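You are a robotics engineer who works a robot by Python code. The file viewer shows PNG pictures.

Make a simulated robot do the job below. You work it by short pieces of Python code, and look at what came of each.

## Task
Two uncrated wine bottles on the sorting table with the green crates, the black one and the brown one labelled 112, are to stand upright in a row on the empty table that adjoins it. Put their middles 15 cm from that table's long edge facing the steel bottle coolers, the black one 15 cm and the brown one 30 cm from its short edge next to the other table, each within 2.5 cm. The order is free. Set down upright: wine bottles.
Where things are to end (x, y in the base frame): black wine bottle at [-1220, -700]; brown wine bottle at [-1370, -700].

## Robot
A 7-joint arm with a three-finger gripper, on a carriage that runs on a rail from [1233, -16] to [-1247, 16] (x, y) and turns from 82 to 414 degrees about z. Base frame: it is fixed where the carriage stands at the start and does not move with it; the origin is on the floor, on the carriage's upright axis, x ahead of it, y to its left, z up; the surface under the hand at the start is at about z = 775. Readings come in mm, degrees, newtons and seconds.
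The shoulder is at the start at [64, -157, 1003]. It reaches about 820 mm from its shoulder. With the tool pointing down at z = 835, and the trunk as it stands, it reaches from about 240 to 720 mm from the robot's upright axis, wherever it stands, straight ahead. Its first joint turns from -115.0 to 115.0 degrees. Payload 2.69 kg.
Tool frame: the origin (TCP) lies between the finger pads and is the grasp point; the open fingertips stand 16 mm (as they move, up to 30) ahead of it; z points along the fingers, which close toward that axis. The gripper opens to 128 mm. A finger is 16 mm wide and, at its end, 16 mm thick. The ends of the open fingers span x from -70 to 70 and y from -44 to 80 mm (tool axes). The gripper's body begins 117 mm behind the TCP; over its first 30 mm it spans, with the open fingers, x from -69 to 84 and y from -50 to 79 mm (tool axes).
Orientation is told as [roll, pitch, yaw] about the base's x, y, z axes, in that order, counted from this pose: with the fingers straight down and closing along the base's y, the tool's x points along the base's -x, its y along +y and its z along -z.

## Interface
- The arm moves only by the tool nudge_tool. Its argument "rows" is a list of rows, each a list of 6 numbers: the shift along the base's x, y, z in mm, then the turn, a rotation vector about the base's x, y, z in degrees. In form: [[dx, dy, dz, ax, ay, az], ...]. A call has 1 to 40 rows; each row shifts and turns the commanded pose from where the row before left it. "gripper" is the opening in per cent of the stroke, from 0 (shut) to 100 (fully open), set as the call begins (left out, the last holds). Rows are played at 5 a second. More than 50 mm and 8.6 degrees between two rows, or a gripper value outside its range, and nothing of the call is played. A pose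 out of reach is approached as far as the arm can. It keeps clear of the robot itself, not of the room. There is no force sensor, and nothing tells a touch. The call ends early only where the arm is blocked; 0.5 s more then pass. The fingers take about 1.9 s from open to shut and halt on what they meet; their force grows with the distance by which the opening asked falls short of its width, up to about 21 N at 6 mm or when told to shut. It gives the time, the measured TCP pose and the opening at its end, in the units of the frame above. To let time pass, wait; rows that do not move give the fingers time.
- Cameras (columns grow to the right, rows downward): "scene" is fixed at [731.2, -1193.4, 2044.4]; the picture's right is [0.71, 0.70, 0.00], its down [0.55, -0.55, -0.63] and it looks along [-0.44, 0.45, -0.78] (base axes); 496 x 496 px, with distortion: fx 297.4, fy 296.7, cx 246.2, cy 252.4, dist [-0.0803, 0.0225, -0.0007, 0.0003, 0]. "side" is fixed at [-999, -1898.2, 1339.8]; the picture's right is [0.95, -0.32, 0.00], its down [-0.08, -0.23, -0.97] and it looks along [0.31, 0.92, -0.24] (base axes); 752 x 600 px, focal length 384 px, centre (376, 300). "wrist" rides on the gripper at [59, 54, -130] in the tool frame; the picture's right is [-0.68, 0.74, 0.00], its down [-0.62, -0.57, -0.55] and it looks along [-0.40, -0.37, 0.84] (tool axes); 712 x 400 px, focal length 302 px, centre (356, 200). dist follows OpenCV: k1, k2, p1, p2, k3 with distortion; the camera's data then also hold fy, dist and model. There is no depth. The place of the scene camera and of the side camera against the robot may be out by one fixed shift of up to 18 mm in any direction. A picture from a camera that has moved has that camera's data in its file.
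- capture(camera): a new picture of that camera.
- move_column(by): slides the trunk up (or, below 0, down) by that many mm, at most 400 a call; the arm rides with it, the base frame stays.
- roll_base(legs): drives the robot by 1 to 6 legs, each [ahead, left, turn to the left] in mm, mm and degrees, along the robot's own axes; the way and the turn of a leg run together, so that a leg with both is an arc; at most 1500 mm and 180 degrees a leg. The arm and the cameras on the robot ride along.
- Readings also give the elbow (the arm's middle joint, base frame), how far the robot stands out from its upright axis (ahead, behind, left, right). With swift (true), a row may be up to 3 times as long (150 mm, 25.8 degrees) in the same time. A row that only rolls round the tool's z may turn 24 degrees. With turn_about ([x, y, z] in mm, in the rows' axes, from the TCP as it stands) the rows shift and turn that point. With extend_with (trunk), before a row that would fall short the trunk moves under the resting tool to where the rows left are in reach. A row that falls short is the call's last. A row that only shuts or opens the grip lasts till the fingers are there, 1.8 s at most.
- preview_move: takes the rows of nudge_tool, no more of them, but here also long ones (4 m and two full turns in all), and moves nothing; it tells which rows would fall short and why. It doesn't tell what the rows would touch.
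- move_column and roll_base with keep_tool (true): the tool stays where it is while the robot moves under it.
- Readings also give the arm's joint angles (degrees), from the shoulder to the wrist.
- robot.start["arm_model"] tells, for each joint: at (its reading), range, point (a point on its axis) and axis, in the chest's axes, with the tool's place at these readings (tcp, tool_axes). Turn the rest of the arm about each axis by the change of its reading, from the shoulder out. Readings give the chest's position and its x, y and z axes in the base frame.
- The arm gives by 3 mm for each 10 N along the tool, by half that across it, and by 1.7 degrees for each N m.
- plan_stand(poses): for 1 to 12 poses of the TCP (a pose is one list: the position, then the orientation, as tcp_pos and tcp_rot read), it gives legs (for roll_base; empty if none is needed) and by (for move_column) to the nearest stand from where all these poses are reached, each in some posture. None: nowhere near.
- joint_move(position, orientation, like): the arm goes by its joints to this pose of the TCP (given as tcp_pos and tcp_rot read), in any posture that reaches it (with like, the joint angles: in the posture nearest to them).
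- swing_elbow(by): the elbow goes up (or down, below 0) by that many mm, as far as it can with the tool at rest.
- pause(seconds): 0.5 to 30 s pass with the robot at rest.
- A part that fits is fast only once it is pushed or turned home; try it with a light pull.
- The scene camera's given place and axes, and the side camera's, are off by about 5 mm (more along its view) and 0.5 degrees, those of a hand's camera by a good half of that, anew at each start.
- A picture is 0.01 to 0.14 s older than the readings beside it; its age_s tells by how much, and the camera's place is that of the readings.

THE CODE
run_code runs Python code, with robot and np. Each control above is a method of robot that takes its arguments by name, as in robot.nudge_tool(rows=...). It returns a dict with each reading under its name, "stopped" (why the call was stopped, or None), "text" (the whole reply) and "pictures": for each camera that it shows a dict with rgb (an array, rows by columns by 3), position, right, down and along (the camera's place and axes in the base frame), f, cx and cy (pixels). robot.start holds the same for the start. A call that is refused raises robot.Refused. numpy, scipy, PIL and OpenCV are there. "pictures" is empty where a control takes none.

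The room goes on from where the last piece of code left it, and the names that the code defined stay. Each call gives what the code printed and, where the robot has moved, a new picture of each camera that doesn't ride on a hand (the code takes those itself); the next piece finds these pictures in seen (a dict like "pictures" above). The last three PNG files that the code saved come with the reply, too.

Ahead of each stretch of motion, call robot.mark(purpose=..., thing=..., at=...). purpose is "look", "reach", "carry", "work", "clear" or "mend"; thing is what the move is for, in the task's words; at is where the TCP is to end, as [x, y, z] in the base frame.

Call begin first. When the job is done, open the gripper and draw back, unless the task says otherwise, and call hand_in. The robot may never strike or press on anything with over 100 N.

Request:
begin()

```text
The code runs in /workdir/runs/start0.
time_s: 0.0
tcp_pos: [100.7, -398.3, 1166.5]
tcp_rot: [-0.1, -0.2, 0.0]
finger_gap: 127.8
joint angles: [88.5, -7.1, 4.1, 57.7, -74.1, 163.9, -155.6]
elbow: [71.0, -209.1, 1306.6]
trunk travel left (down, up): [-640.0, 350.0]
robot x, y, heading: [-1.0, 0.1, -0.1]
stands out: [1445.0, 1458.0, 242.0, 456.0]
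chest position: [-1.1, 0.3, 1022.3]
chest axes: [[1.0, 0.0, 0.0], [0.0, 1.0, 0.0], [0.0, 0.0, 1.0]]
at 0 s; pictures: scene, side
```

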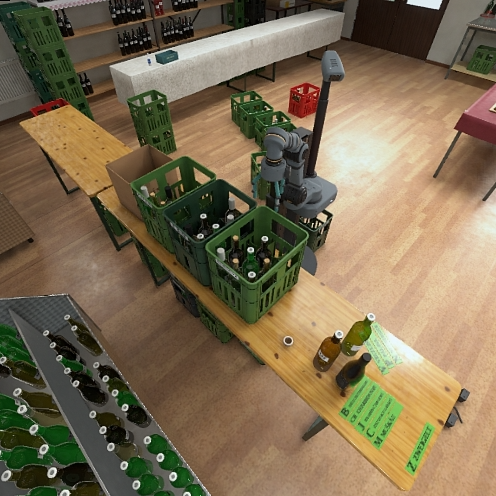

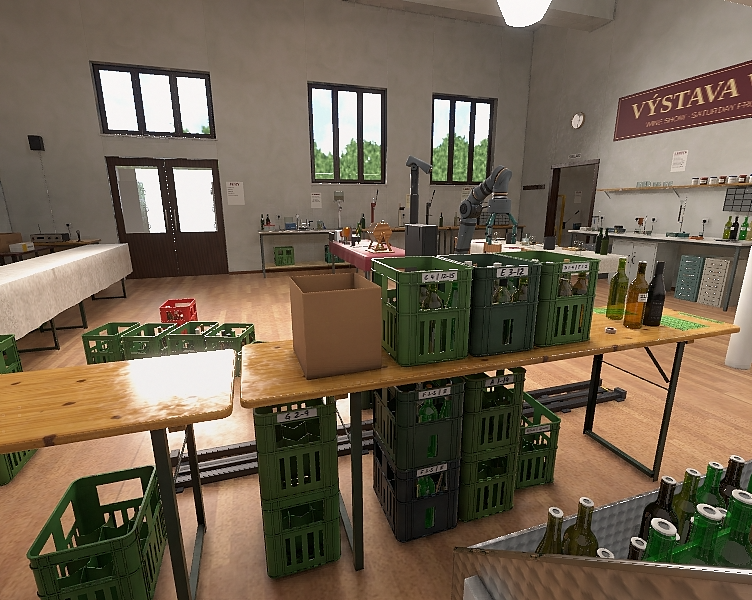

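```python
import numpy as np, cv2, json
from PIL import Image
s=robot.start
for k,v in s.items():
    if k!='pictures': print(k, v)
for k,p in s['pictures'].items():
    print(k,{a:b for a,b in p.items() if a!='rgb'})
sc=s['pictures']['scene']; sd=s['pictures']['side']
def crop(p,box,scale,name):
    im=Image.fromarray(p['rgb']).crop(box)
    im=im.resize((int(im.width*scale),int(im.height*scale)),Image.BICUBIC); im.save(name)
crop(sc,(270,290,430,450),6,'a.png')
crop(sd,(580,230,740,360),7,'b.png')
w=robot.capture(camera='wrist')
print({k:v for k,v in w.items() if k not in('pictures',)})
print({a:b for a,b in w['pictures']['wrist'].items() if a!='rgb'})
Image.fromarray(w['pictures']['wrist']['rgb']).save('c.png')
```

```text
stopped None
text time_s: 0.0
tcp_pos: [100.7, -398.3, 1166.5]
tcp_rot: [-0.1, -0.2, 0.0]
finger_gap: 127.8
joint angles: [88.5, -7.1, 4.1, 57.7, -74.1, 163.9, -155.6]
elbow: [71.0, -209.1, 1306.6]
trunk travel left (down, up): [-640.0, 350.0]
robot x, y, heading: [-1.0, 0.1, -0.1]
stands out: [1445.0, 1458.0, 242.0, 456.0]
chest position: [-1.1, 0.3, 1022.3]
chest axes: [[1.0, 0.0, 0.0], [0.0, 1.0, 0.0], [0.0, 0.0, 1.0]]
time_s 0.0
tcp_pos [100.7, -398.3, 1166.5]
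tcp_rot [-0.1, -0.2, 0.0]
finger_gap 127.8
joint angles [88.5, -7.1, 4.1, 57.7, -74.1, 163.9, -155.6]
elbow [71.0, -209.1, 1306.6]
trunk travel left (down, up) [-640.0, 350.0]
robot x, y, heading [-1.0, 0.1, -0.1]
stands out [1445.0, 1458.0, 242.0, 456.0]
chest position [-1.1, 0.3, 1022.3]
chest axes [[1.0, 0.0, 0.0], [0.0, 1.0, 0.0], [0.0, 0.0, 1.0]]
arm_model {'at': [88.53, -7.07, 4.12, 57.73, -74.13, 163.86, -155.59], 'range': [[-112.0, 112.0], [-135.0, 135.0], [-18.0, 155.0], [2.0, 147.0], [-164.0, 164.0], [-164.0, 164.0], [-172.0, 172.0]], 'point': [[60.0, 0.0, -100.0], [64.0, -157.0, -20.0], [64.0, -157.0, 0.0], [72.3, -212.0, 283.9], [79.6, -260.7, 350.1], [100.3, -398.9, 424.9], [100.4, -399.0, 354.9]], 'axis': [[0.0, 0.0, -1.0], [0.0, 0.0, -1.0], [0.9889, 0.1484, 0.0], [0.9889, 0.1484, 0.0], [0.1309, -0.8719, 0.4718], [0.358, -0.7896, -0.4984], [0.001, -0.0018, -1.0]], 'slides': [False, False, False, False, False, False, False], 'tcp': [100.6, -399.4, 144.9], 'tool_axes': [[-1.0, 0.0005, -0.001], [0.0005, 1.0, -0.0018], [0.001, -0.0018, -1.0]]}
scene {'position': array([  731.2, -1193.4,  2044.4]), 'right': array([0.7118, 0.7024, 0.    ]), 'down': array([ 0.546 , -0.5534, -0.629 ]), 'along': array([-0.4418,  0.4477, -0.7774]), 'f': 297.4, 'cx': 246.2, 'cy': 252.4, 'fy': 296.7, 'dist': array([-0.0803,  0.0225, -0.0007,  0.0003,  0.    ]), 'model': 'radial', 'age_s': 0.12}
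wrist {'position': array([  39.6, -345.9, 1299.2]), 'right': array([ 0.676 ,  0.7368, -0.0012]), 'down': array([ 0.6153, -0.5636,  0.5511]), 'along': array([ 0.4054, -0.3734, -0.8344]), 'f': 301.6, 'cx': 356.0, 'cy': 200.0, 'age_s': 0.03}
side {'position': array([ -999. , -1898.2,  1339.8]), 'right': array([ 0.9461, -0.3238,  0.    ]), 'down': array([-0.0773, -0.226 , -0.9711]), 'along': array([ 0.3144,  0.9187, -0.2389]), 'f': 384.4, 'cx': 376.0, 'cy': 300.0, 'age_s': 0.052}
{'stopped': None, 'text': 'taken', 'taken': ''}
{'position': array([  39.6, -345.9, 1299.2]), 'right': array([ 0.676 ,  0.7368, -0.0012]), 'down': array([ 0.6153, -0.5636,  0.5511]), 'along': array([ 0.4054, -0.3734, -0.8344]), 'f': 301.6, 'cx': 356.0, 'cy': 200.0, 'age_s': 0.03}
at 0 s; pictures: a.png, b.png, c.png
```

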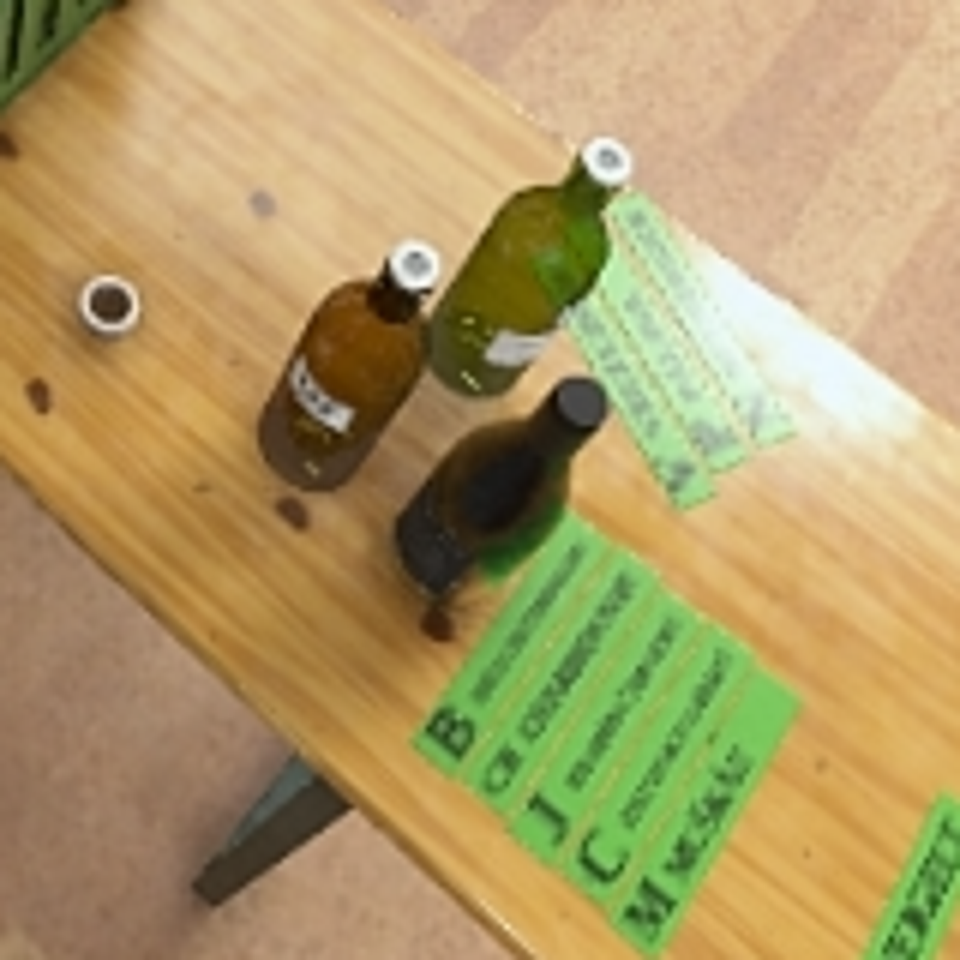

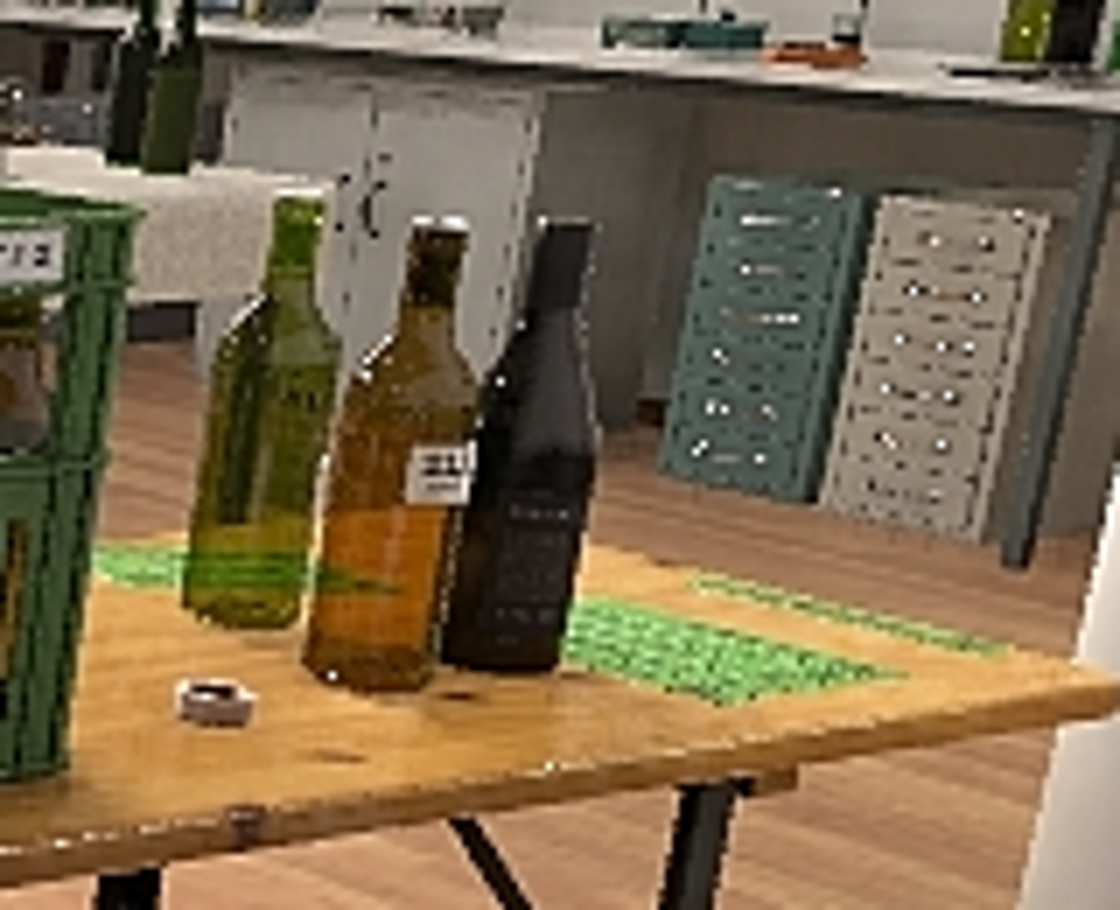

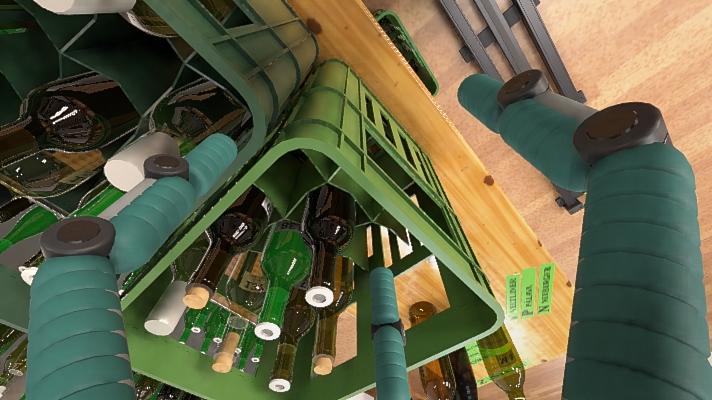

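```python
def ray(p,u,v):
    f=p['f']; fy=p.get('fy',f)
    if 'dist' in p:
        K=np.array([[f,0,p['cx']],[0,fy,p['cy']],[0,0,1]])
        x,y=cv2.undistortPoints(np.array([[[u,v]]],float),K,np.array(p['dist'])).ravel()
    else: x,y=(u-p['cx'])/f,(v-p['cy'])/fy
    d=np.array(p['along'])+x*np.array(p['right'])+y*np.array(p['down'])
    return np.array(p['position'],float),d/np.linalg.norm(d)
def onz(p,u,v,z):
    o,d=ray(p,u,v); return o+d*(z-o[2])/d[2]
def tri(*obs):
    A=np.zeros((3,3));b=np.zeros(3);R=[]
    for p,u,v in obs:
        o,d=ray(p,u,v);M=np.eye(3)-np.outer(d,d);A+=M;b+=M@o;R.append((o,M))
    X=np.linalg.solve(A,b)
    return X.round(1),[round(float(np.linalg.norm(M@(X-o))),1) for o,M in R]
def proj(p,X):
    X=np.atleast_2d(X)-np.array(p['position'])
    c=np.stack([X@p['right'],X@p['down'],X@p['along']],1)
    f=p['f']; fy=p.get('fy',f)
    K=np.array([[f,0,p['cx']],[0,fy,p['cy']],[0,0,1]])
    uv,_=cv2.projectPoints(c,np.zeros(3),np.zeros(3),K,np.array(p.get('dist',np.zeros(5)),float))
    return uv.reshape(-1,2)
A=lambda x,y:(270+x/6-.5,290+y/6-.5)
B=lambda x,y:(580+x/7-.5,230+y/7-.5)
print('brown top',tri((sc,*A(414,265)),(sd,*B(440,222))))
print('black top',tri((sc,*A(581,402)),(sd,*B(567,222))))
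print('green top',tri((sc,*A(606,161)),(sd,*B(301,197))))
print('tape',tri((sc,*A(110,303)),(sd,*B(216,690))))
print('knot',tri((sc,*A(292,513)),(sd,*B(455,695))))
crop(sc,(0,80,330,340),3.5,'a.png')
crop(sd,(0,230,380,470),3,'b.png')
crop(sd,(340,130,640,380),4,'c.png')
```

```text
brown top (array([ 664.5, -680.3, 1099.3]), [2.0, 2.0])
black top (array([ 776.2, -681.4, 1094.6]), [1.6, 1.6])
green top (array([ 710.8, -545.6, 1096.8]), [0.9, 0.9])
tape (array([ 502.6, -704.9,  814.1]), [1.5, 1.5])
knot (array([ 686.2, -727. ,  797.6]), [2.8, 2.8])
at 0 s; pictures: a.png, b.png, c.png
```

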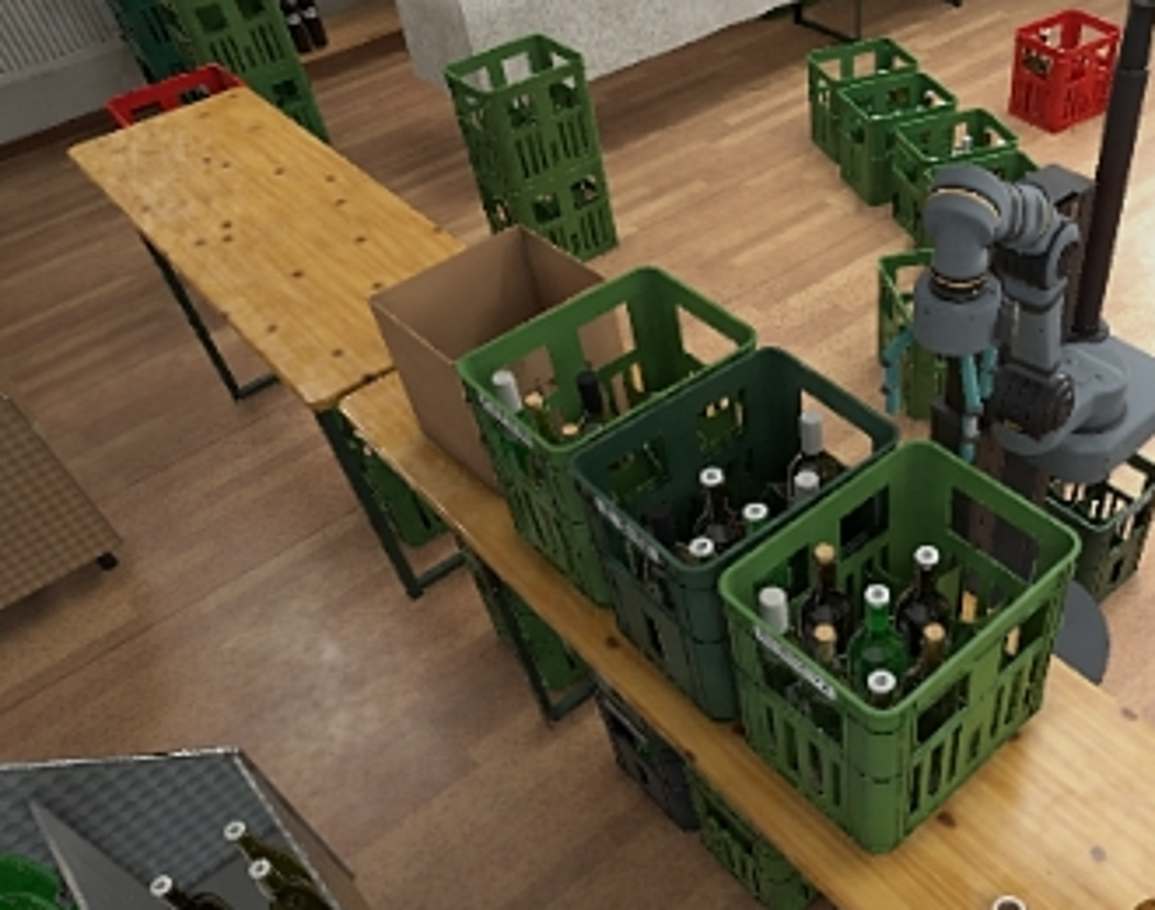

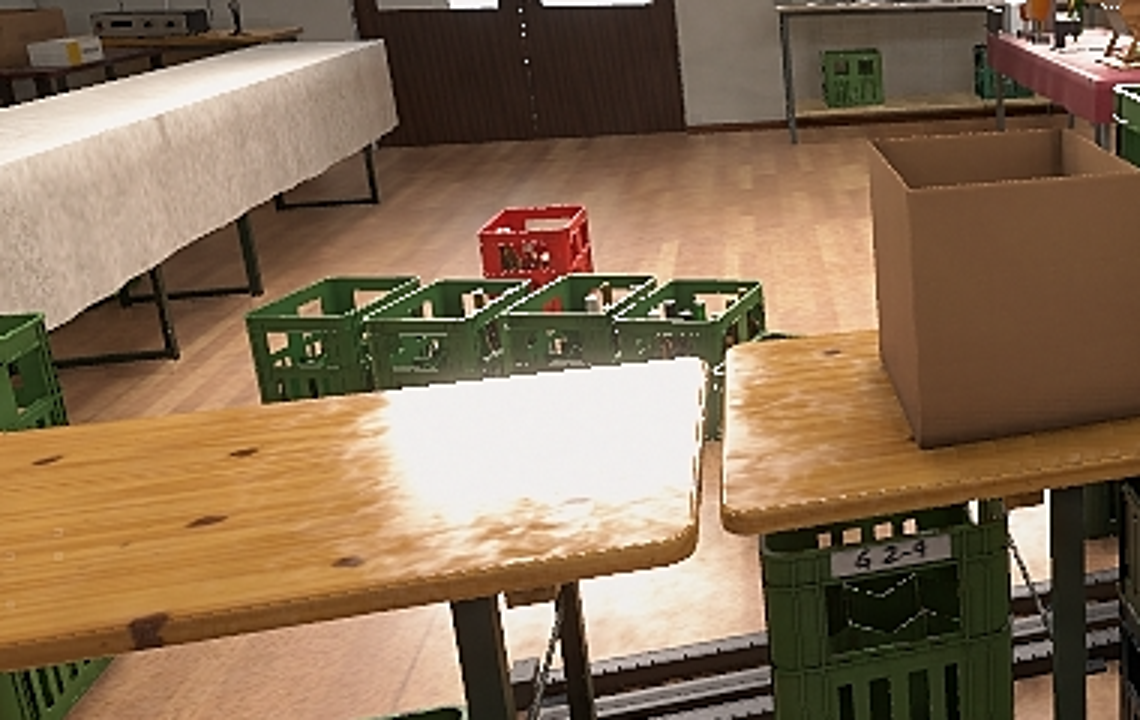

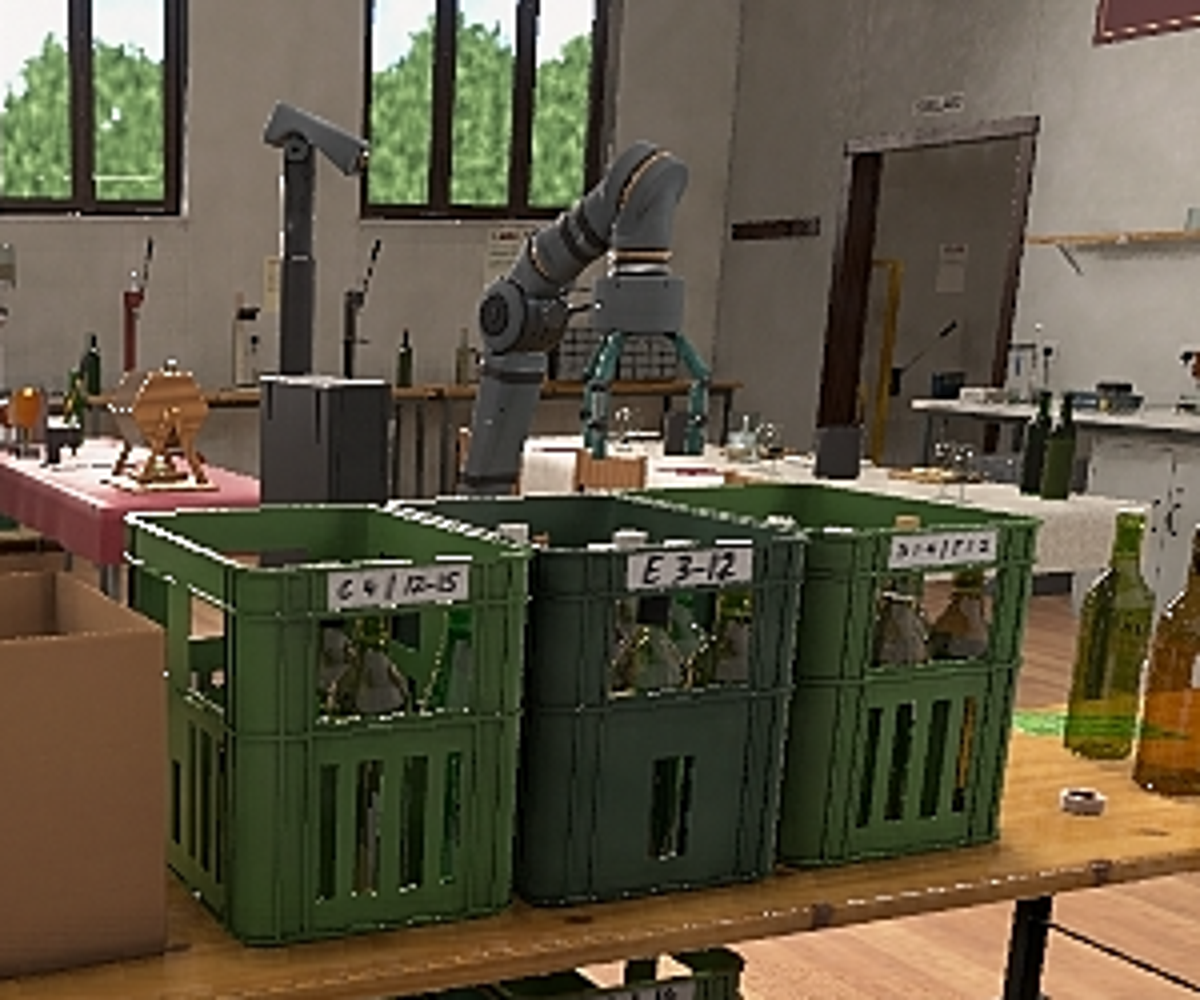

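```python
A=lambda x,y:(0+x/3.5-.5,80+y/3.5-.5)
B=lambda x,y:(0+x/3-.5,230+y/3-.5)
C=lambda x,y:(340+x/4-.5,130+y/4-.5)
print('knot1',tri((sc,*A(338,353)),(sd,*B(347,562))))
print('knot2',tri((sc,*A(272,329)),(sd,*B(205,521))))
print('knot3',tri((sc,*A(297,273)),(sd,*B(205,521))))
print('box corner near-left top',tri((sc,*A(371,297)),(sd,*B(908,188))))
print('box corner far-left top',tri((sc,*A(518,226)),(sd,*B(870,140))))
print('crate1 near-left',tri((sc,*A(462,363)),(sd,*C(243,568))))
print('crate1 far-left',tri((sc,*A(648,268)),(sd,*C(130,514))))
print('crate3 near-right',tri((sc,*A(880,718)),(sd,*C(1040,519))))
print('crate3 far-right',tri((sc,*A(1078,540)),(sd,*C(822,485))))
for z in (775,795):
    print(z,'side edges',[onz(sd,*B(*q),z).round() for q in [(700,362),(698,500),(660,537),(300,600),(0,640),(0,432),(400,390),(725,350),(724,500)]])
    print(z,'scene edges',[onz(sc,*A(*q),z).round() for q in [(70,150),(243,87),(465,247),(310,405),(392,368),(200,280)]])
    print(z,[onz(sc,*q,z).round() for q in [(462,386),(408,492),(300,269),(250,349)]])
# overlay robot
def overlay(p,pts,box,scale,name,lines=[]):
    im=np.array(Image.fromarray(p['rgb']).crop(box).resize((int((box[2]-box[0])*scale),int((box[3]-box[1])*scale)),Image.BICUBIC))
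    T=lambda X:((proj(p,X)+.5-np.array(box[:2]))*scale)
    for q in T(np.array(pts,float)): cv2.circle(im,tuple(int(round(a)) for a in q),3,(255,0,0),-1)
    for L in lines: cv2.polylines(im,[T(np.array(L,float)).round().astype(np.int32)],False,(255,255,0),1)
    Image.fromarray(im).save(name)
t=np.array(s['tcp_pos'])
pts=[t,t+[0,0,117],t+[0,0,210],t+[0,0,280],s['elbow']]
overlay(sc,pts,(240,110,330,230),9,'a.png')
overlay(sd,pts,(445,155,535,260),10,'b.png')
```

```text
knot1 (array([-1379.4,  -692.9,   701.8]), [37.6, 37.6])
knot2 (array([-1442.6,  -783.8,   795.6]), [49.1, 49.1])
knot3 (array([-1507.3,  -676.2,   793.9]), [0.3, 0.3])
box corner near-left top (array([-840., -739., 1080.]), [2.3, 2.3])
box corner far-left top (array([-844.9, -453.2, 1080.4]), [2.9, 2.9])
crate1 near-left (array([-518.2, -746.6, 1125.8]), [4.5, 4.5])
crate1 far-left (array([-507.8, -417.5, 1129.4]), [3.0, 3.0])
crate3 near-right (array([ 326.6, -758. , 1130.9]), [5.2, 5.2])
crate3 far-right (array([ 335.9, -435. , 1139.6]), [10.2, 10.2])
775 side edges [array([-1073.,  -338.,   775.]), array([-1068.,  -746.,   775.]), array([-1101.,  -812.,   775.]), array([-1390.,  -825.,   775.]), array([-1603.,  -813.,   775.]), array([-1833.,  -312.,   775.]), array([-1429.,  -319.,   775.]), array([-1041.,  -301.,   775.]), array([-1043.,  -754.,   775.])]
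775 scene edges [array([-2571.,  -833.,   775.]), array([-2569.,  -351.,   775.]), array([-1351.,  -354.,   775.]), array([-1091.,  -855.,   775.]), array([-1075.,  -687.,   775.]), array([-1684.,  -834.,   775.])]
775 [array([1157., -342.,  775.]), array([1155., -830.,  775.]), array([ 291., -344.,  775.]), array([ 405., -839.,  775.])]
795 side edges [array([-1071.,  -394.,   795.]), array([-1066.,  -786.,   795.]), array([-1097.,  -850.,   795.]), array([-1376.,  -863.,   795.]), array([-1581.,  -852.,   795.]), array([-1804.,  -368.,   795.]), array([-1413.,  -375.,   795.]), array([-1040.,  -358.,   795.]), array([-1042.,  -795.,   795.])]
795 scene edges [array([-2519.,  -839.,   795.]), array([-2517.,  -365.,   795.]), array([-1318.,  -367.,   795.]), array([-1062.,  -861.,   795.]), array([-1047.,  -695.,   795.]), array([-1646.,  -839.,   795.])]
795 [array([1151., -356.,  795.]), array([1149., -835.,  795.]), array([ 298., -357.,  795.]), array([ 410., -844.,  795.])]
at 0 s; pictures: a.png, b.png
```

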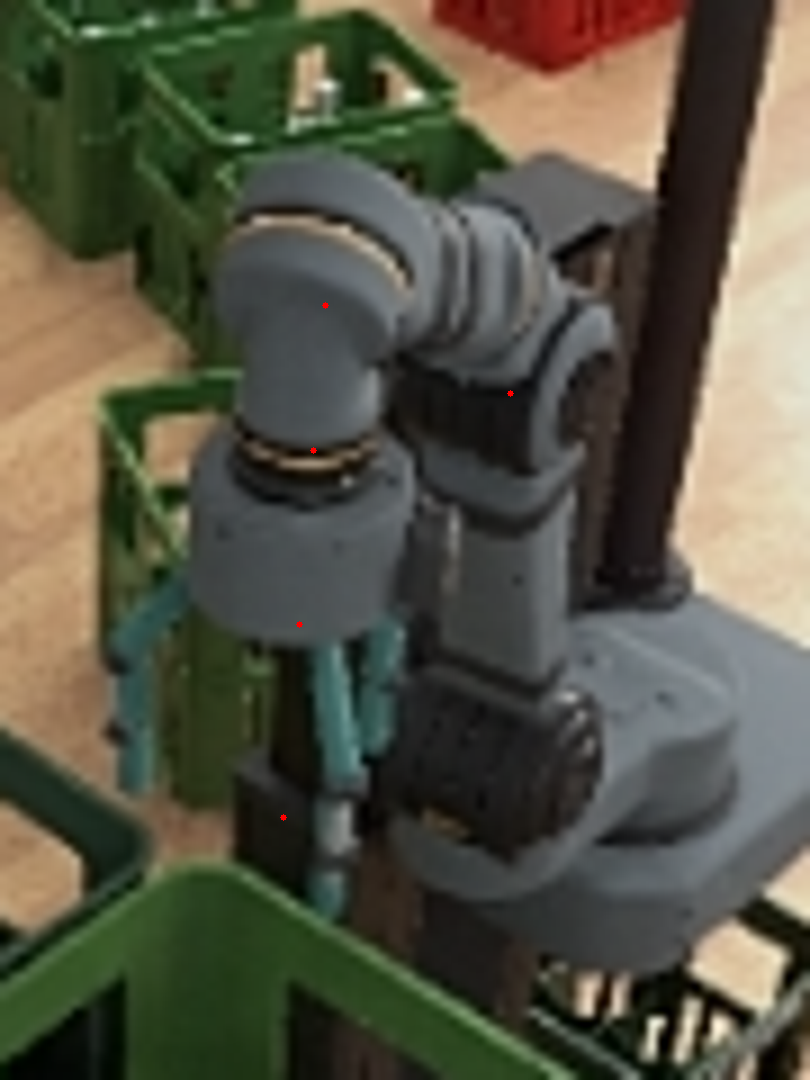

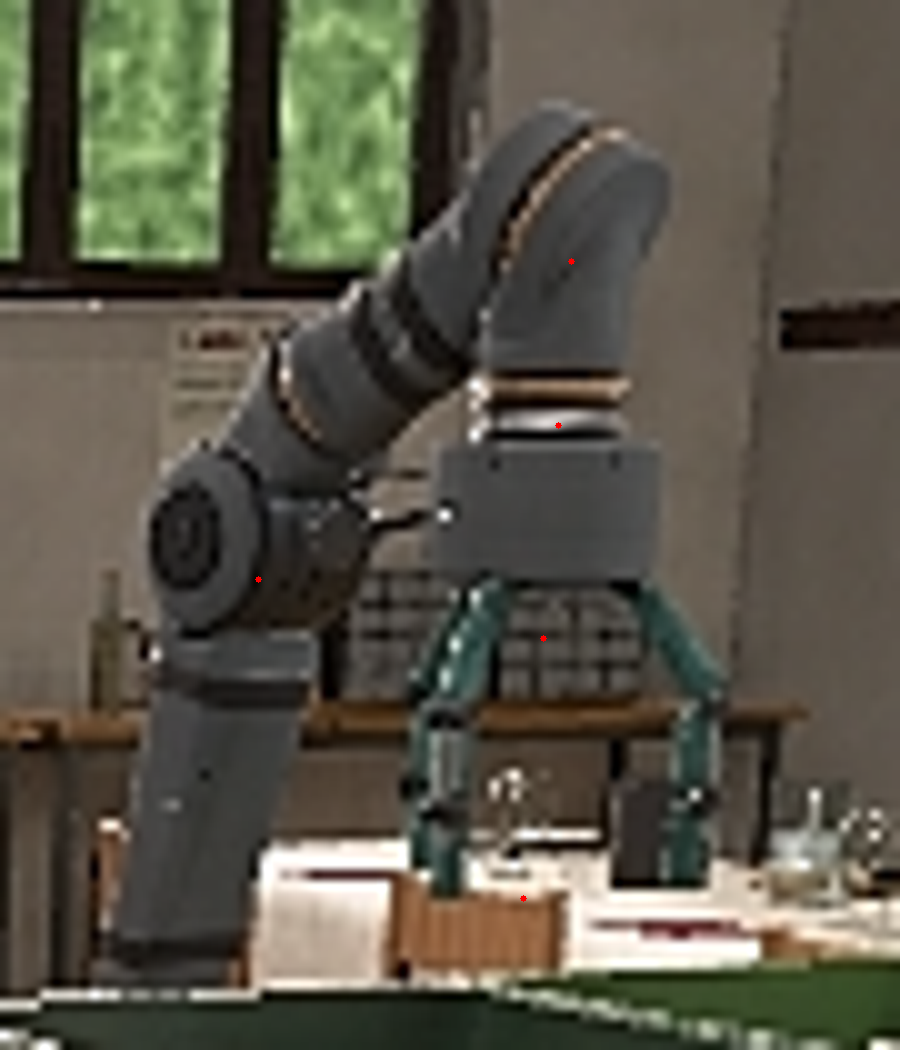

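```python
A=lambda x,y:(240+x/9-.5,110+y/9-.5)
B=lambda x,y:(445+x/10-.5,155+y/10-.5)
for n,a,b,tt in [('B',(135,785),(447,893),(-62,-36)),('C',(325,910),(685,885),(62,-36)),('A',(375,750),(425,868),(0,72))]:
    X,e=tri((sc,*A(*a)),(sd,*B(*b))); print(n,X,e,(X-(t+[tt[0],tt[1],-16])).round(1))
for poses in ([[664,-680,1050,0,0,0]],[[664,-680,1050,0,0,0],[776,-681,1050,0,0,0],[664,-680,1250,0,0,0]],[[-1220,-700,1050,0,0,0]],[[-1370,-700,1050,0,0,0]],[[-1370,-700,1050,0,0,-90]],[[-1370,-700,1050,0,0,90]]):
    try:
        r=robot.plan_stand(poses=poses); print(poses,r)
    except Exception as e: print('ERR',e)
crop(sc,(220,40,380,290),4.5,'a.png')
crop(sd,(130,340,660,600),2.4,'b.png')
```

```text
B [  35.  -435.2 1172.6] [2.1, 2.1] [-3.7 -0.9 22.1]
C [ 161.1 -436.7 1172.2] [2.4, 2.4] [-1.6 -2.4 21.7]
A [  99.4 -327.1 1171.1] [3.8, 3.8] [-1.3 -0.8 20.6]
[[664, -680, 1050, 0, 0, 0]] {'stopped': None, 'text': 'legs: [[585.3, -7.6, 0.0]]\nby: 300.0', 'legs': [[585.3, -7.6, 0.0]], 'by': 300.0, 'pictures': {}}
[[664, -680, 1050, 0, 0, 0], [776, -681, 1050, 0, 0, 0], [664, -680, 1250, 0, 0, 0]] {'stopped': None, 'text': 'legs: None\nby: None', 'legs': None, 'by': None, 'pictures': {}}
[[-1220, -700, 1050, 0, 0, 0]] {'stopped': None, 'text': 'legs: None\nby: None', 'legs': None, 'by': None, 'pictures': {}}
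[[-1370, -700, 1050, 0, 0, 0]] {'stopped': None, 'text': 'legs: None\nby: None', 'legs': None, 'by': None, 'pictures': {}}
[[-1370, -700, 1050, 0, 0, -90]] {'stopped': None, 'text': 'legs: None\nby: None', 'legs': None, 'by': None, 'pictures': {}}
[[-1370, -700, 1050, 0, 0, 90]] {'stopped': None, 'text': 'legs: None\nby: None', 'legs': None, 'by': None, 'pictures': {}}
at 0 s; pictures: scene, side, a.png, b.png
```

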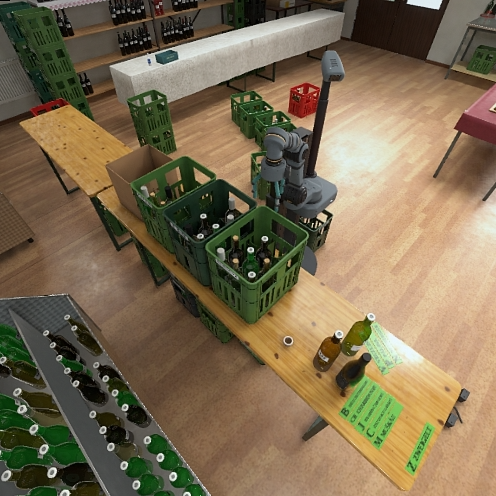

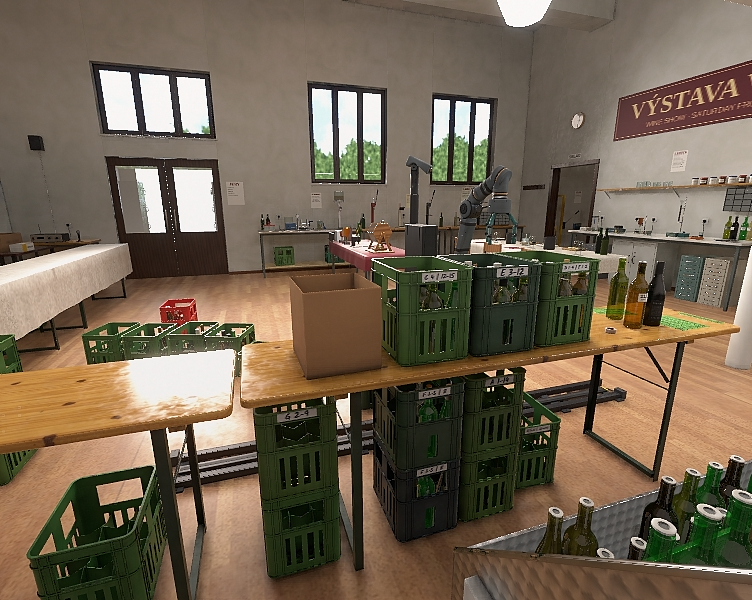

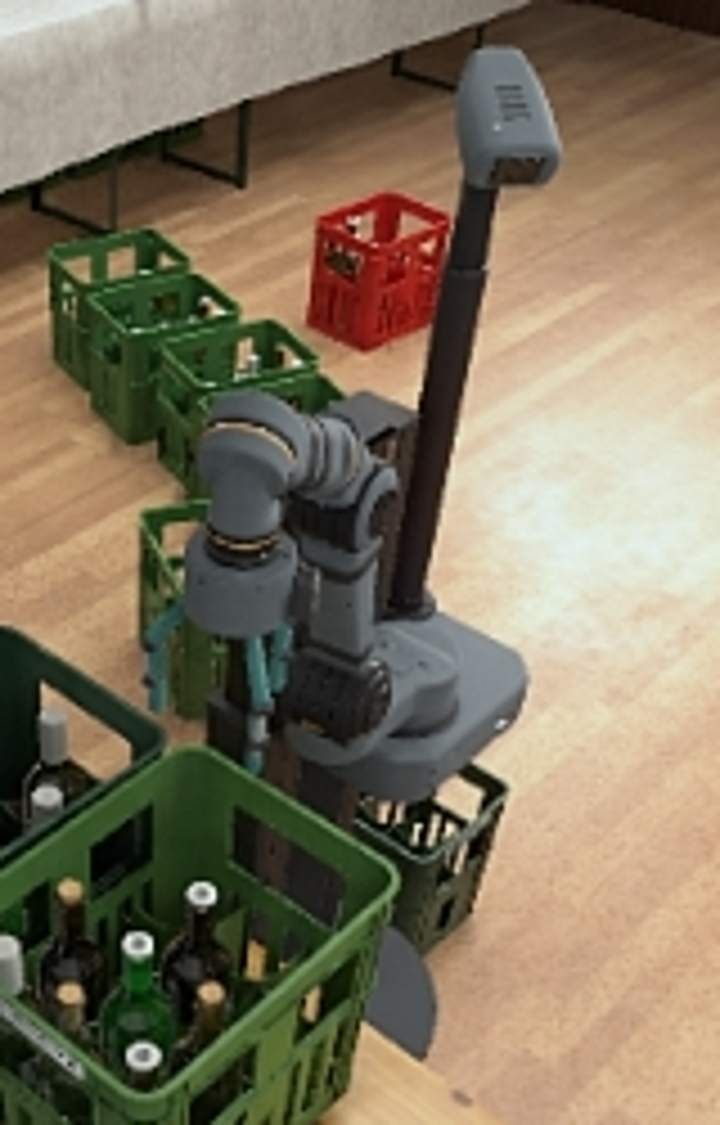

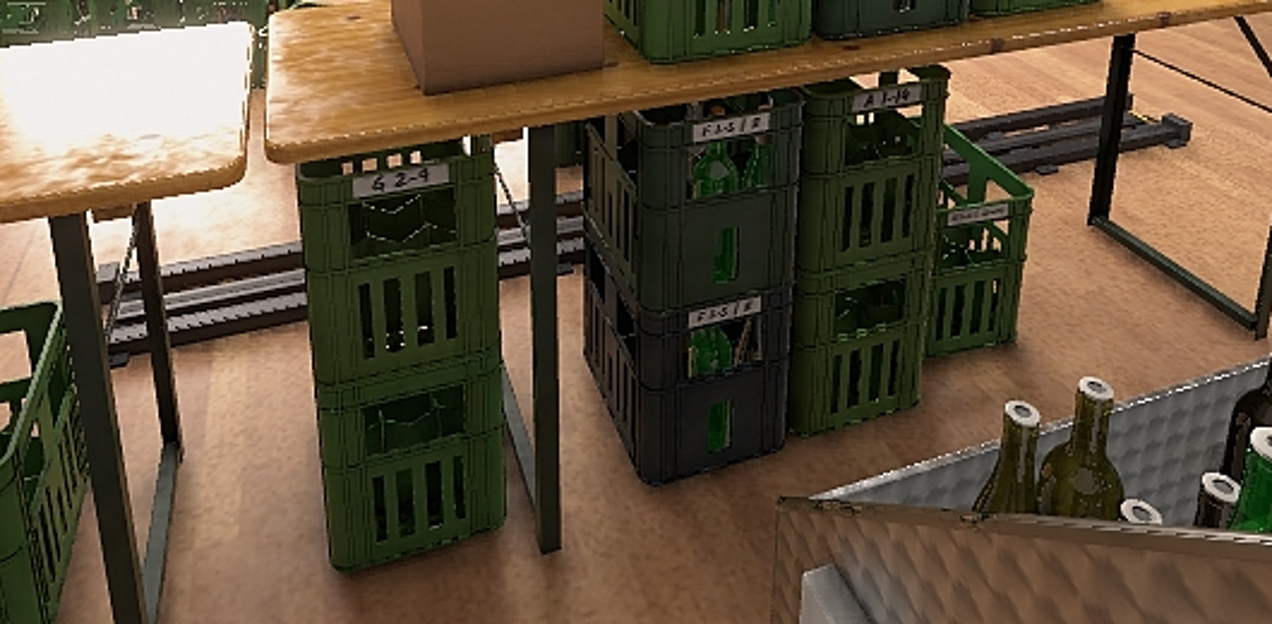

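```python
OFF=np.array([-2,-1.4,21.5])
A=lambda x,y:(220+x/4.5-.5,40+y/4.5-.5)
C=lambda x,y:(340+x/4-.5,130+y/4-.5)
print('dark crate rim',[ (onz(sc,*A(*q),357)-OFF).round() for q in [(507,790),(465,765),(420,860),(362,822)]])
print('green crate rim',[ (onz(sc,*A(*q),357)-OFF).round() for q in [(142,512),(210,500),(195,590)]])
print('green crate foot',[ (onz(sc,*A(*q),21)-OFF).round() for q in [(180,715),(420,955),(492,872)]])
print('col top', tri((sc,*A(367,392)),(sd,*C(262,377))),tri((sc,*A(415,412)),(sd,*C(350,377))))
print('col top', [(onz(sc,*A(*q),1325)-OFF).round() for q in [(367,392),(415,412),(330,408),(370,438)]])
print('base disc', [(onz(sc,*A(*q),140)-OFF).round() for q in [(385,928),(420,965),(437,1010),(428,1055)]])
t=np.array(s['tcp_pos'])
for P in ([715,0,720],[727,0,720],[735,0,720],[727,0,820],[727,0,620]):
  for yaw in (0,90):
    rows=[[300,0,0,0,0,yaw/2],[P[0]-t[0]-300,P[1]-t[1],P[2]-t[2],0,0,yaw/2]]
    r=robot.preview_move(rows=rows); print(P,yaw,r['text'])
for poses in ([[-1220,-670,1050,0,0,0]],[[-1220,-680,1050,0,0,0]],[[-1220,-690,1050,0,0,0]],[[-1220,-700,1050,-8,0,0]],[[-1220,-700,1050,-4,0,0]],[[-1370,-700,1050,-10,0,0]],[[-1220,-700,900,0,0,0]],[[776,-681,1050,0,0,0]]):
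    r=robot.plan_stand(poses=poses); print(poses,r['text'])
```

```text
dark crate rim [array([ -1., 555., 336.]), array([-95., 556., 336.]), array([-10., 300., 336.]), array([-139.,  302.,  336.])]
green crate rim [array([-1099.,   734.,   336.]), array([-1023.,   879.,   336.]), array([-815.,  601.,  336.])]
green crate foot [array([-823.,  580.,   -1.]), array([ -5., 391.,  -0.]), array([-31., 676.,  -1.])]
col top (array([-138.3,  113.1, 1238.1]), [3.0, 3.0]) (array([ -34.3,   67.3, 1252.1]), [12.8, 12.8])
col top [array([ -39.,  -31., 1304.]), array([  23.,  -28., 1304.]), array([ -45.,  -87., 1304.]), array([  22., -105., 1304.])]
base disc [array([-47., 304., 119.]), array([ 53., 278., 119.]), array([137., 216., 118.]), array([184., 126., 118.])]
[715, 0, 720] 0 would fall short: row 1, 2 (row 1: joint 6 at its end (1 is at the shoulder); short by 247.0 mm and 0.0 degrees; another posture of the arm reaches the last pose; with extend_with the robot looks for a place from which the rows are in reach)
[715, 0, 720] 90 would fall short: row 1, 2 (row 1: joint 6 at its end (1 is at the shoulder); short by 248.0 mm and 37.0 degrees; another posture of the arm reaches the last pose; with extend_with the robot looks for a place from which the rows are in reach)
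[727, 0, 720] 0 would fall short: row 1, 2 (row 1: joint 6 at its end (1 is at the shoulder); short by 247.0 mm and 0.0 degrees; another posture of the arm reaches the last pose; with extend_with the robot looks for a place from which the rows are in reach)
[727, 0, 720] 90 would fall short: row 1, 2 (row 1: joint 6 at its end (1 is at the shoulder); short by 248.0 mm and 37.0 degrees; another posture of the arm reaches the last pose; with extend_with the robot looks for a place from which the rows are in reach)
[735, 0, 720] 0 would fall short: row 1, 2 (row 1: joint 6 at its end (1 is at the shoulder); short by 247.0 mm and 0.0 degrees; another posture of the arm reaches the last pose; with extend_with the robot looks for a place from which the rows are in reach)
[735, 0, 720] 90 would fall short: row 1, 2 (row 1: joint 6 at its end (1 is at the shoulder); short by 248.0 mm and 37.0 degrees; another posture of the arm reaches the last pose; with extend_with the robot looks for a place from which the rows are in reach)
[727, 0, 820] 0 would fall short: row 1, 2 (row 1: joint 6 at its end (1 is at the shoulder); short by 247.0 mm and 0.0 degrees; another posture of the arm reaches the last pose; with extend_with the robot looks for a place from which the rows are in reach)
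[727, 0, 820] 90 would fall short: row 1, 2 (row 1: joint 6 at its end (1 is at the shoulder); short by 248.0 mm and 37.0 degrees; another posture of the arm reaches the last pose; with extend_with the robot looks for a place from which the rows are in reach)
[727, 0, 620] 0 would fall short: row 1, 2 (row 1: joint 6 at its end (1 is at the shoulder); short by 247.0 mm and 0.0 degrees; another posture of the arm reaches the last pose; with extend_with the robot looks for a place from which the rows are in reach)
[727, 0, 620] 90 would fall short: row 1, 2 (row 1: joint 6 at its end (1 is at the shoulder); short by 248.0 mm and 37.0 degrees; another posture of the arm reaches the last pose; with extend_with the robot looks for a place from which the rows are in reach)
[[-1220, -670, 1050, 0, 0, 0]] legs: None
by: None
[[-1220, -680, 1050, 0, 0, 0]] legs: None
by: None
[[-1220, -690, 1050, 0, 0, 0]] legs: None
by: None
[[-1220, -700, 1050, -8, 0, 0]] legs: [[-1187.2, 15.4, 0.0], [0.0, 0.0, -15.0]]
by: 300.0
[[-1220, -700, 1050, -4, 0, 0]] legs: None
by: None
[[-1370, -700, 1050, -10, 0, 0]] legs: [[-1214.4, 15.7, 0.0], [0.0, 0.0, -30.0]]
by: 300.0
[[-1220, -700, 900, 0, 0, 0]] legs: None
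by: None
[[776, -681, 1050, 0, 0, 0]] legs: [[687.5, -8.9, 0.0]]
by: 300.0
at 0 s; pictures: scene, side
```

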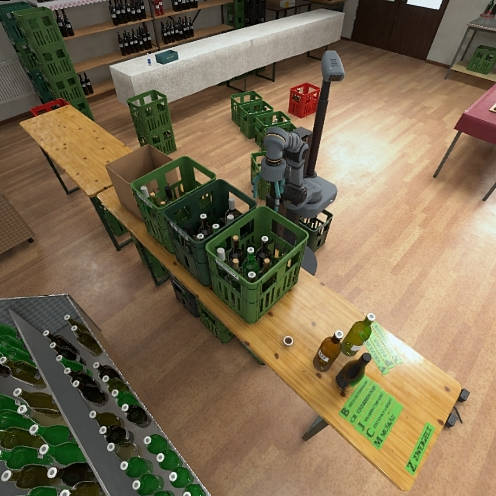

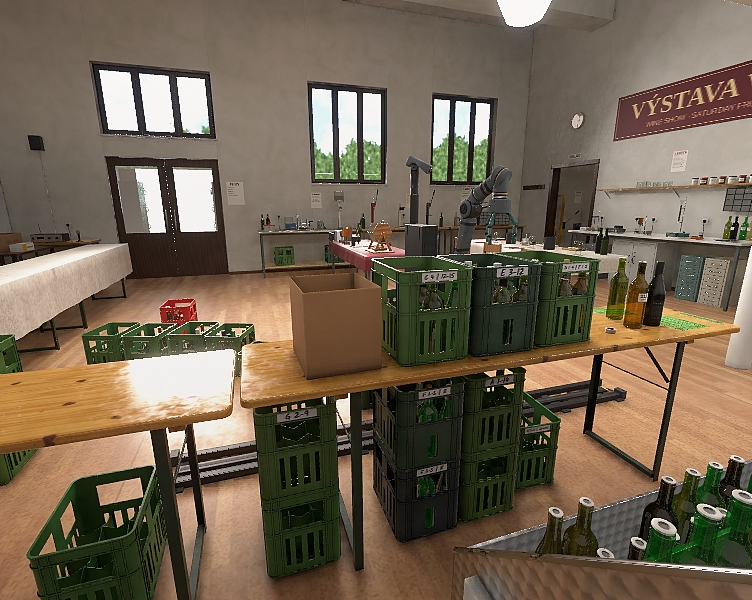

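```python
from scipy.spatial.transform import Rotation as Rot
from scipy.optimize import least_squares
M=s['arm_model']; q0=np.array(M['at']); PT=np.array(M['point']); AX=np.array(M['axis']); AX/=np.linalg.norm(AX,axis=1)[:,None]
RNG=np.array(M['range'])
def fk(q):
    R=np.eye(3);p=np.zeros(3);pts=[]
    for i in range(7):
        pts.append(R@PT[i]+p)
        Ri=Rot.from_rotvec(AX[i]*np.radians(q[i]-q0[i])).as_matrix()
        p=p+R@(PT[i]-Ri@PT[i]);R=R@Ri
    return R@np.array(M['tcp'])+p,R@np.array(M['tool_axes']).T,np.array(pts)
R0=np.diag([-1.,1,-1])
def ik(P,yaw,base,head,trunk,qi,q1=None):
    Rb=Rot.from_euler('z',head,degrees=True).as_matrix()
    Pl=Rb.T@(np.array(P,float)-[base[0],base[1],1022.3+trunk]); Rl=Rb.T@Rot.from_euler('z',yaw,degrees=True).as_matrix()@R0
    def f(q):
        p,R,_=fk(q)
        return np.r_[p-Pl,Rot.from_matrix(R@Rl.T).as_rotvec()*500,(q-qi)*1e-3,0 if q1 is None else (q[0]-q1)*.3]
    lo=RNG[:,0].copy();hi=RNG[:,1].copy();lo[6]=-400;hi[6]=400
    r=least_squares(f,np.clip(qi,lo+.01,hi-.01),bounds=(lo,hi))
    return r.x,np.linalg.norm(r.fun[:6])
q=q0.copy()
for n,P,b,h,tr,q1 in [('col',[700,-406,1166],(600,-8),0,340,88),('out',[666,-640,1170],(600,-8),0,340,88),('turn',[666,-640,1170],(600,-8),-90,340,-5),('grasp',[666,-679,1050],(600,-8),-90,340,-5),('up',[666,-679,1250],(600,-8),-90,340,-5),('carry',[560,-550,1450],(600,-8),-90,340,0),('pre',[-1370,-700,1150],(-1247,16),-90,340,10),('place',[-1370,-700,1050],(-1247,16),-90,340,10),('pre',[-1220,-700,1170],(-1220,16),-90,340,0)]:
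    q,e=ik(P,0,b,h,tr,q,q1);print(n,q.round(0),round(e,2))
wp=w['pictures']['wrist']
def cor(p):
    p=dict(p);p['position']=np.array(p['position'])-OFF;return p
scc,sdc=cor(sc),cor(sd)
A=lambda x,y:(0+x/3.5-.5,80+y/3.5-.5)
print('rim far-left',tri((scc,*A(928,443)),(wp,300,143)))
print('rim far-right',tri((scc,*A(1076,545)),(wp,499,318)))
print('white cap',tri((scc,*A(926,554)),(wp,319,297)))
print('green cap',tri((scc,*A(877,594)),(wp,267,331)))
print('cork',tri((scc,*A(824,551)),(wp,195,298)))
print('foil',tri((scc,*A(773,596)),(wp,157,328)))
```

```text
col [ 88.  -6.  13. 138.  -9.  33. -90.] 0.0
out [  88.    2.   52.   62.  -22.   78. -112.] 0.0
turn [  -5.   -2.   40.   87.  -17.   63. -100.] 0.0
grasp [ -5.  -2.  61.  74. -14.  52. -97.] 0.0
up [  -5.   -2.   43.   59.  -27.   92. -111.] 0.0
carry [   0.    7.   16.   56.  -51.  137. -148.] 0.0
pre [  10.    1.   65.   38.  -27.   91. -128.] 0.0
place [  10.    1.   75.   42.  -21.   75. -122.] 0.0
pre [   0.   -0.   59.   46.  -26.   89. -116.] 0.0
rim far-left (array([  78.6, -421.2, 1112.7]), [8.1, 8.1])
rim far-right (array([ 330.5, -421.6, 1111. ]), [2.4, 2.4])
white cap (array([ 202.7, -548. , 1093.3]), [0.1, 0.1])
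green cap (array([ 203.8, -634.3, 1093.5]), [0.8, 0.8])
cork (array([ 115.1, -634.4, 1099.6]), [1.3, 1.3])
foil (array([ 117.4, -720.8, 1092.9]), [2.8, 2.8])
at 0 s; pictures: none, as the robot has not moved
```

```python
def show(r):
    print(r['text']); print('stopped',r['stopped'])
robot.mark(purpose='reach',thing='brown wine bottle',at=[666,-679,1050])
r=robot.roll_base(legs=[[566,-6.5,0]]); show(r)
if not r['stopped']:
    r=robot.move_column(by=340,keep_tool=True); show(r)
w1=robot.capture(camera='wrist')['pictures']['wrist']
Image.fromarray(w1['rgb']).resize((1424,800),Image.BICUBIC).save('a.png')
```

```text
time_s: 3.3
tcp_pos: [660.0, -406.9, 1167.3]
tcp_rot: [-0.2, -0.1, -0.3]
finger_gap: 127.8
joint angles: [88.5, -7.1, 4.1, 57.7, -74.2, 163.9, -155.6]
elbow: [634.9, -219.3, 1309.0]
trunk travel left (down, up): [-640.0, 350.0]
robot x, y, heading: [564.9, -11.2, -0.5]
stands out: [882.0, 2020.0, 242.0, 456.0]
chest position: [561.7, -6.8, 1024.7]
chest axes: [[1.0, -0.0046, 0.0007], [0.0046, 1.0, -0.0001], [-0.0007, 0.0001, 1.0]]
stopped None
time_s: 8.7
tcp_pos: [660.9, -407.1, 1167.2]
tcp_rot: [-0.2, -0.1, -0.3]
finger_gap: 127.8
joint angles: [79.3, 8.2, 13.2, 137.4, -8.6, 34.0, -96.2]
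elbow: [657.8, -264.4, 1634.2]
trunk travel left (down, up): [-980.0, 10.0]
robot x, y, heading: [565.3, -11.3, -0.5]
stands out: [882.0, 2020.0, 241.0, 450.0]
chest position: [563.2, -7.5, 1360.7]
chest axes: [[1.0, -0.0046, 0.0001], [0.0046, 1.0, 0.0001], [-0.0001, -0.0001, 1.0]]
stopped None
at 9 s; pictures: scene, side, a.png
```

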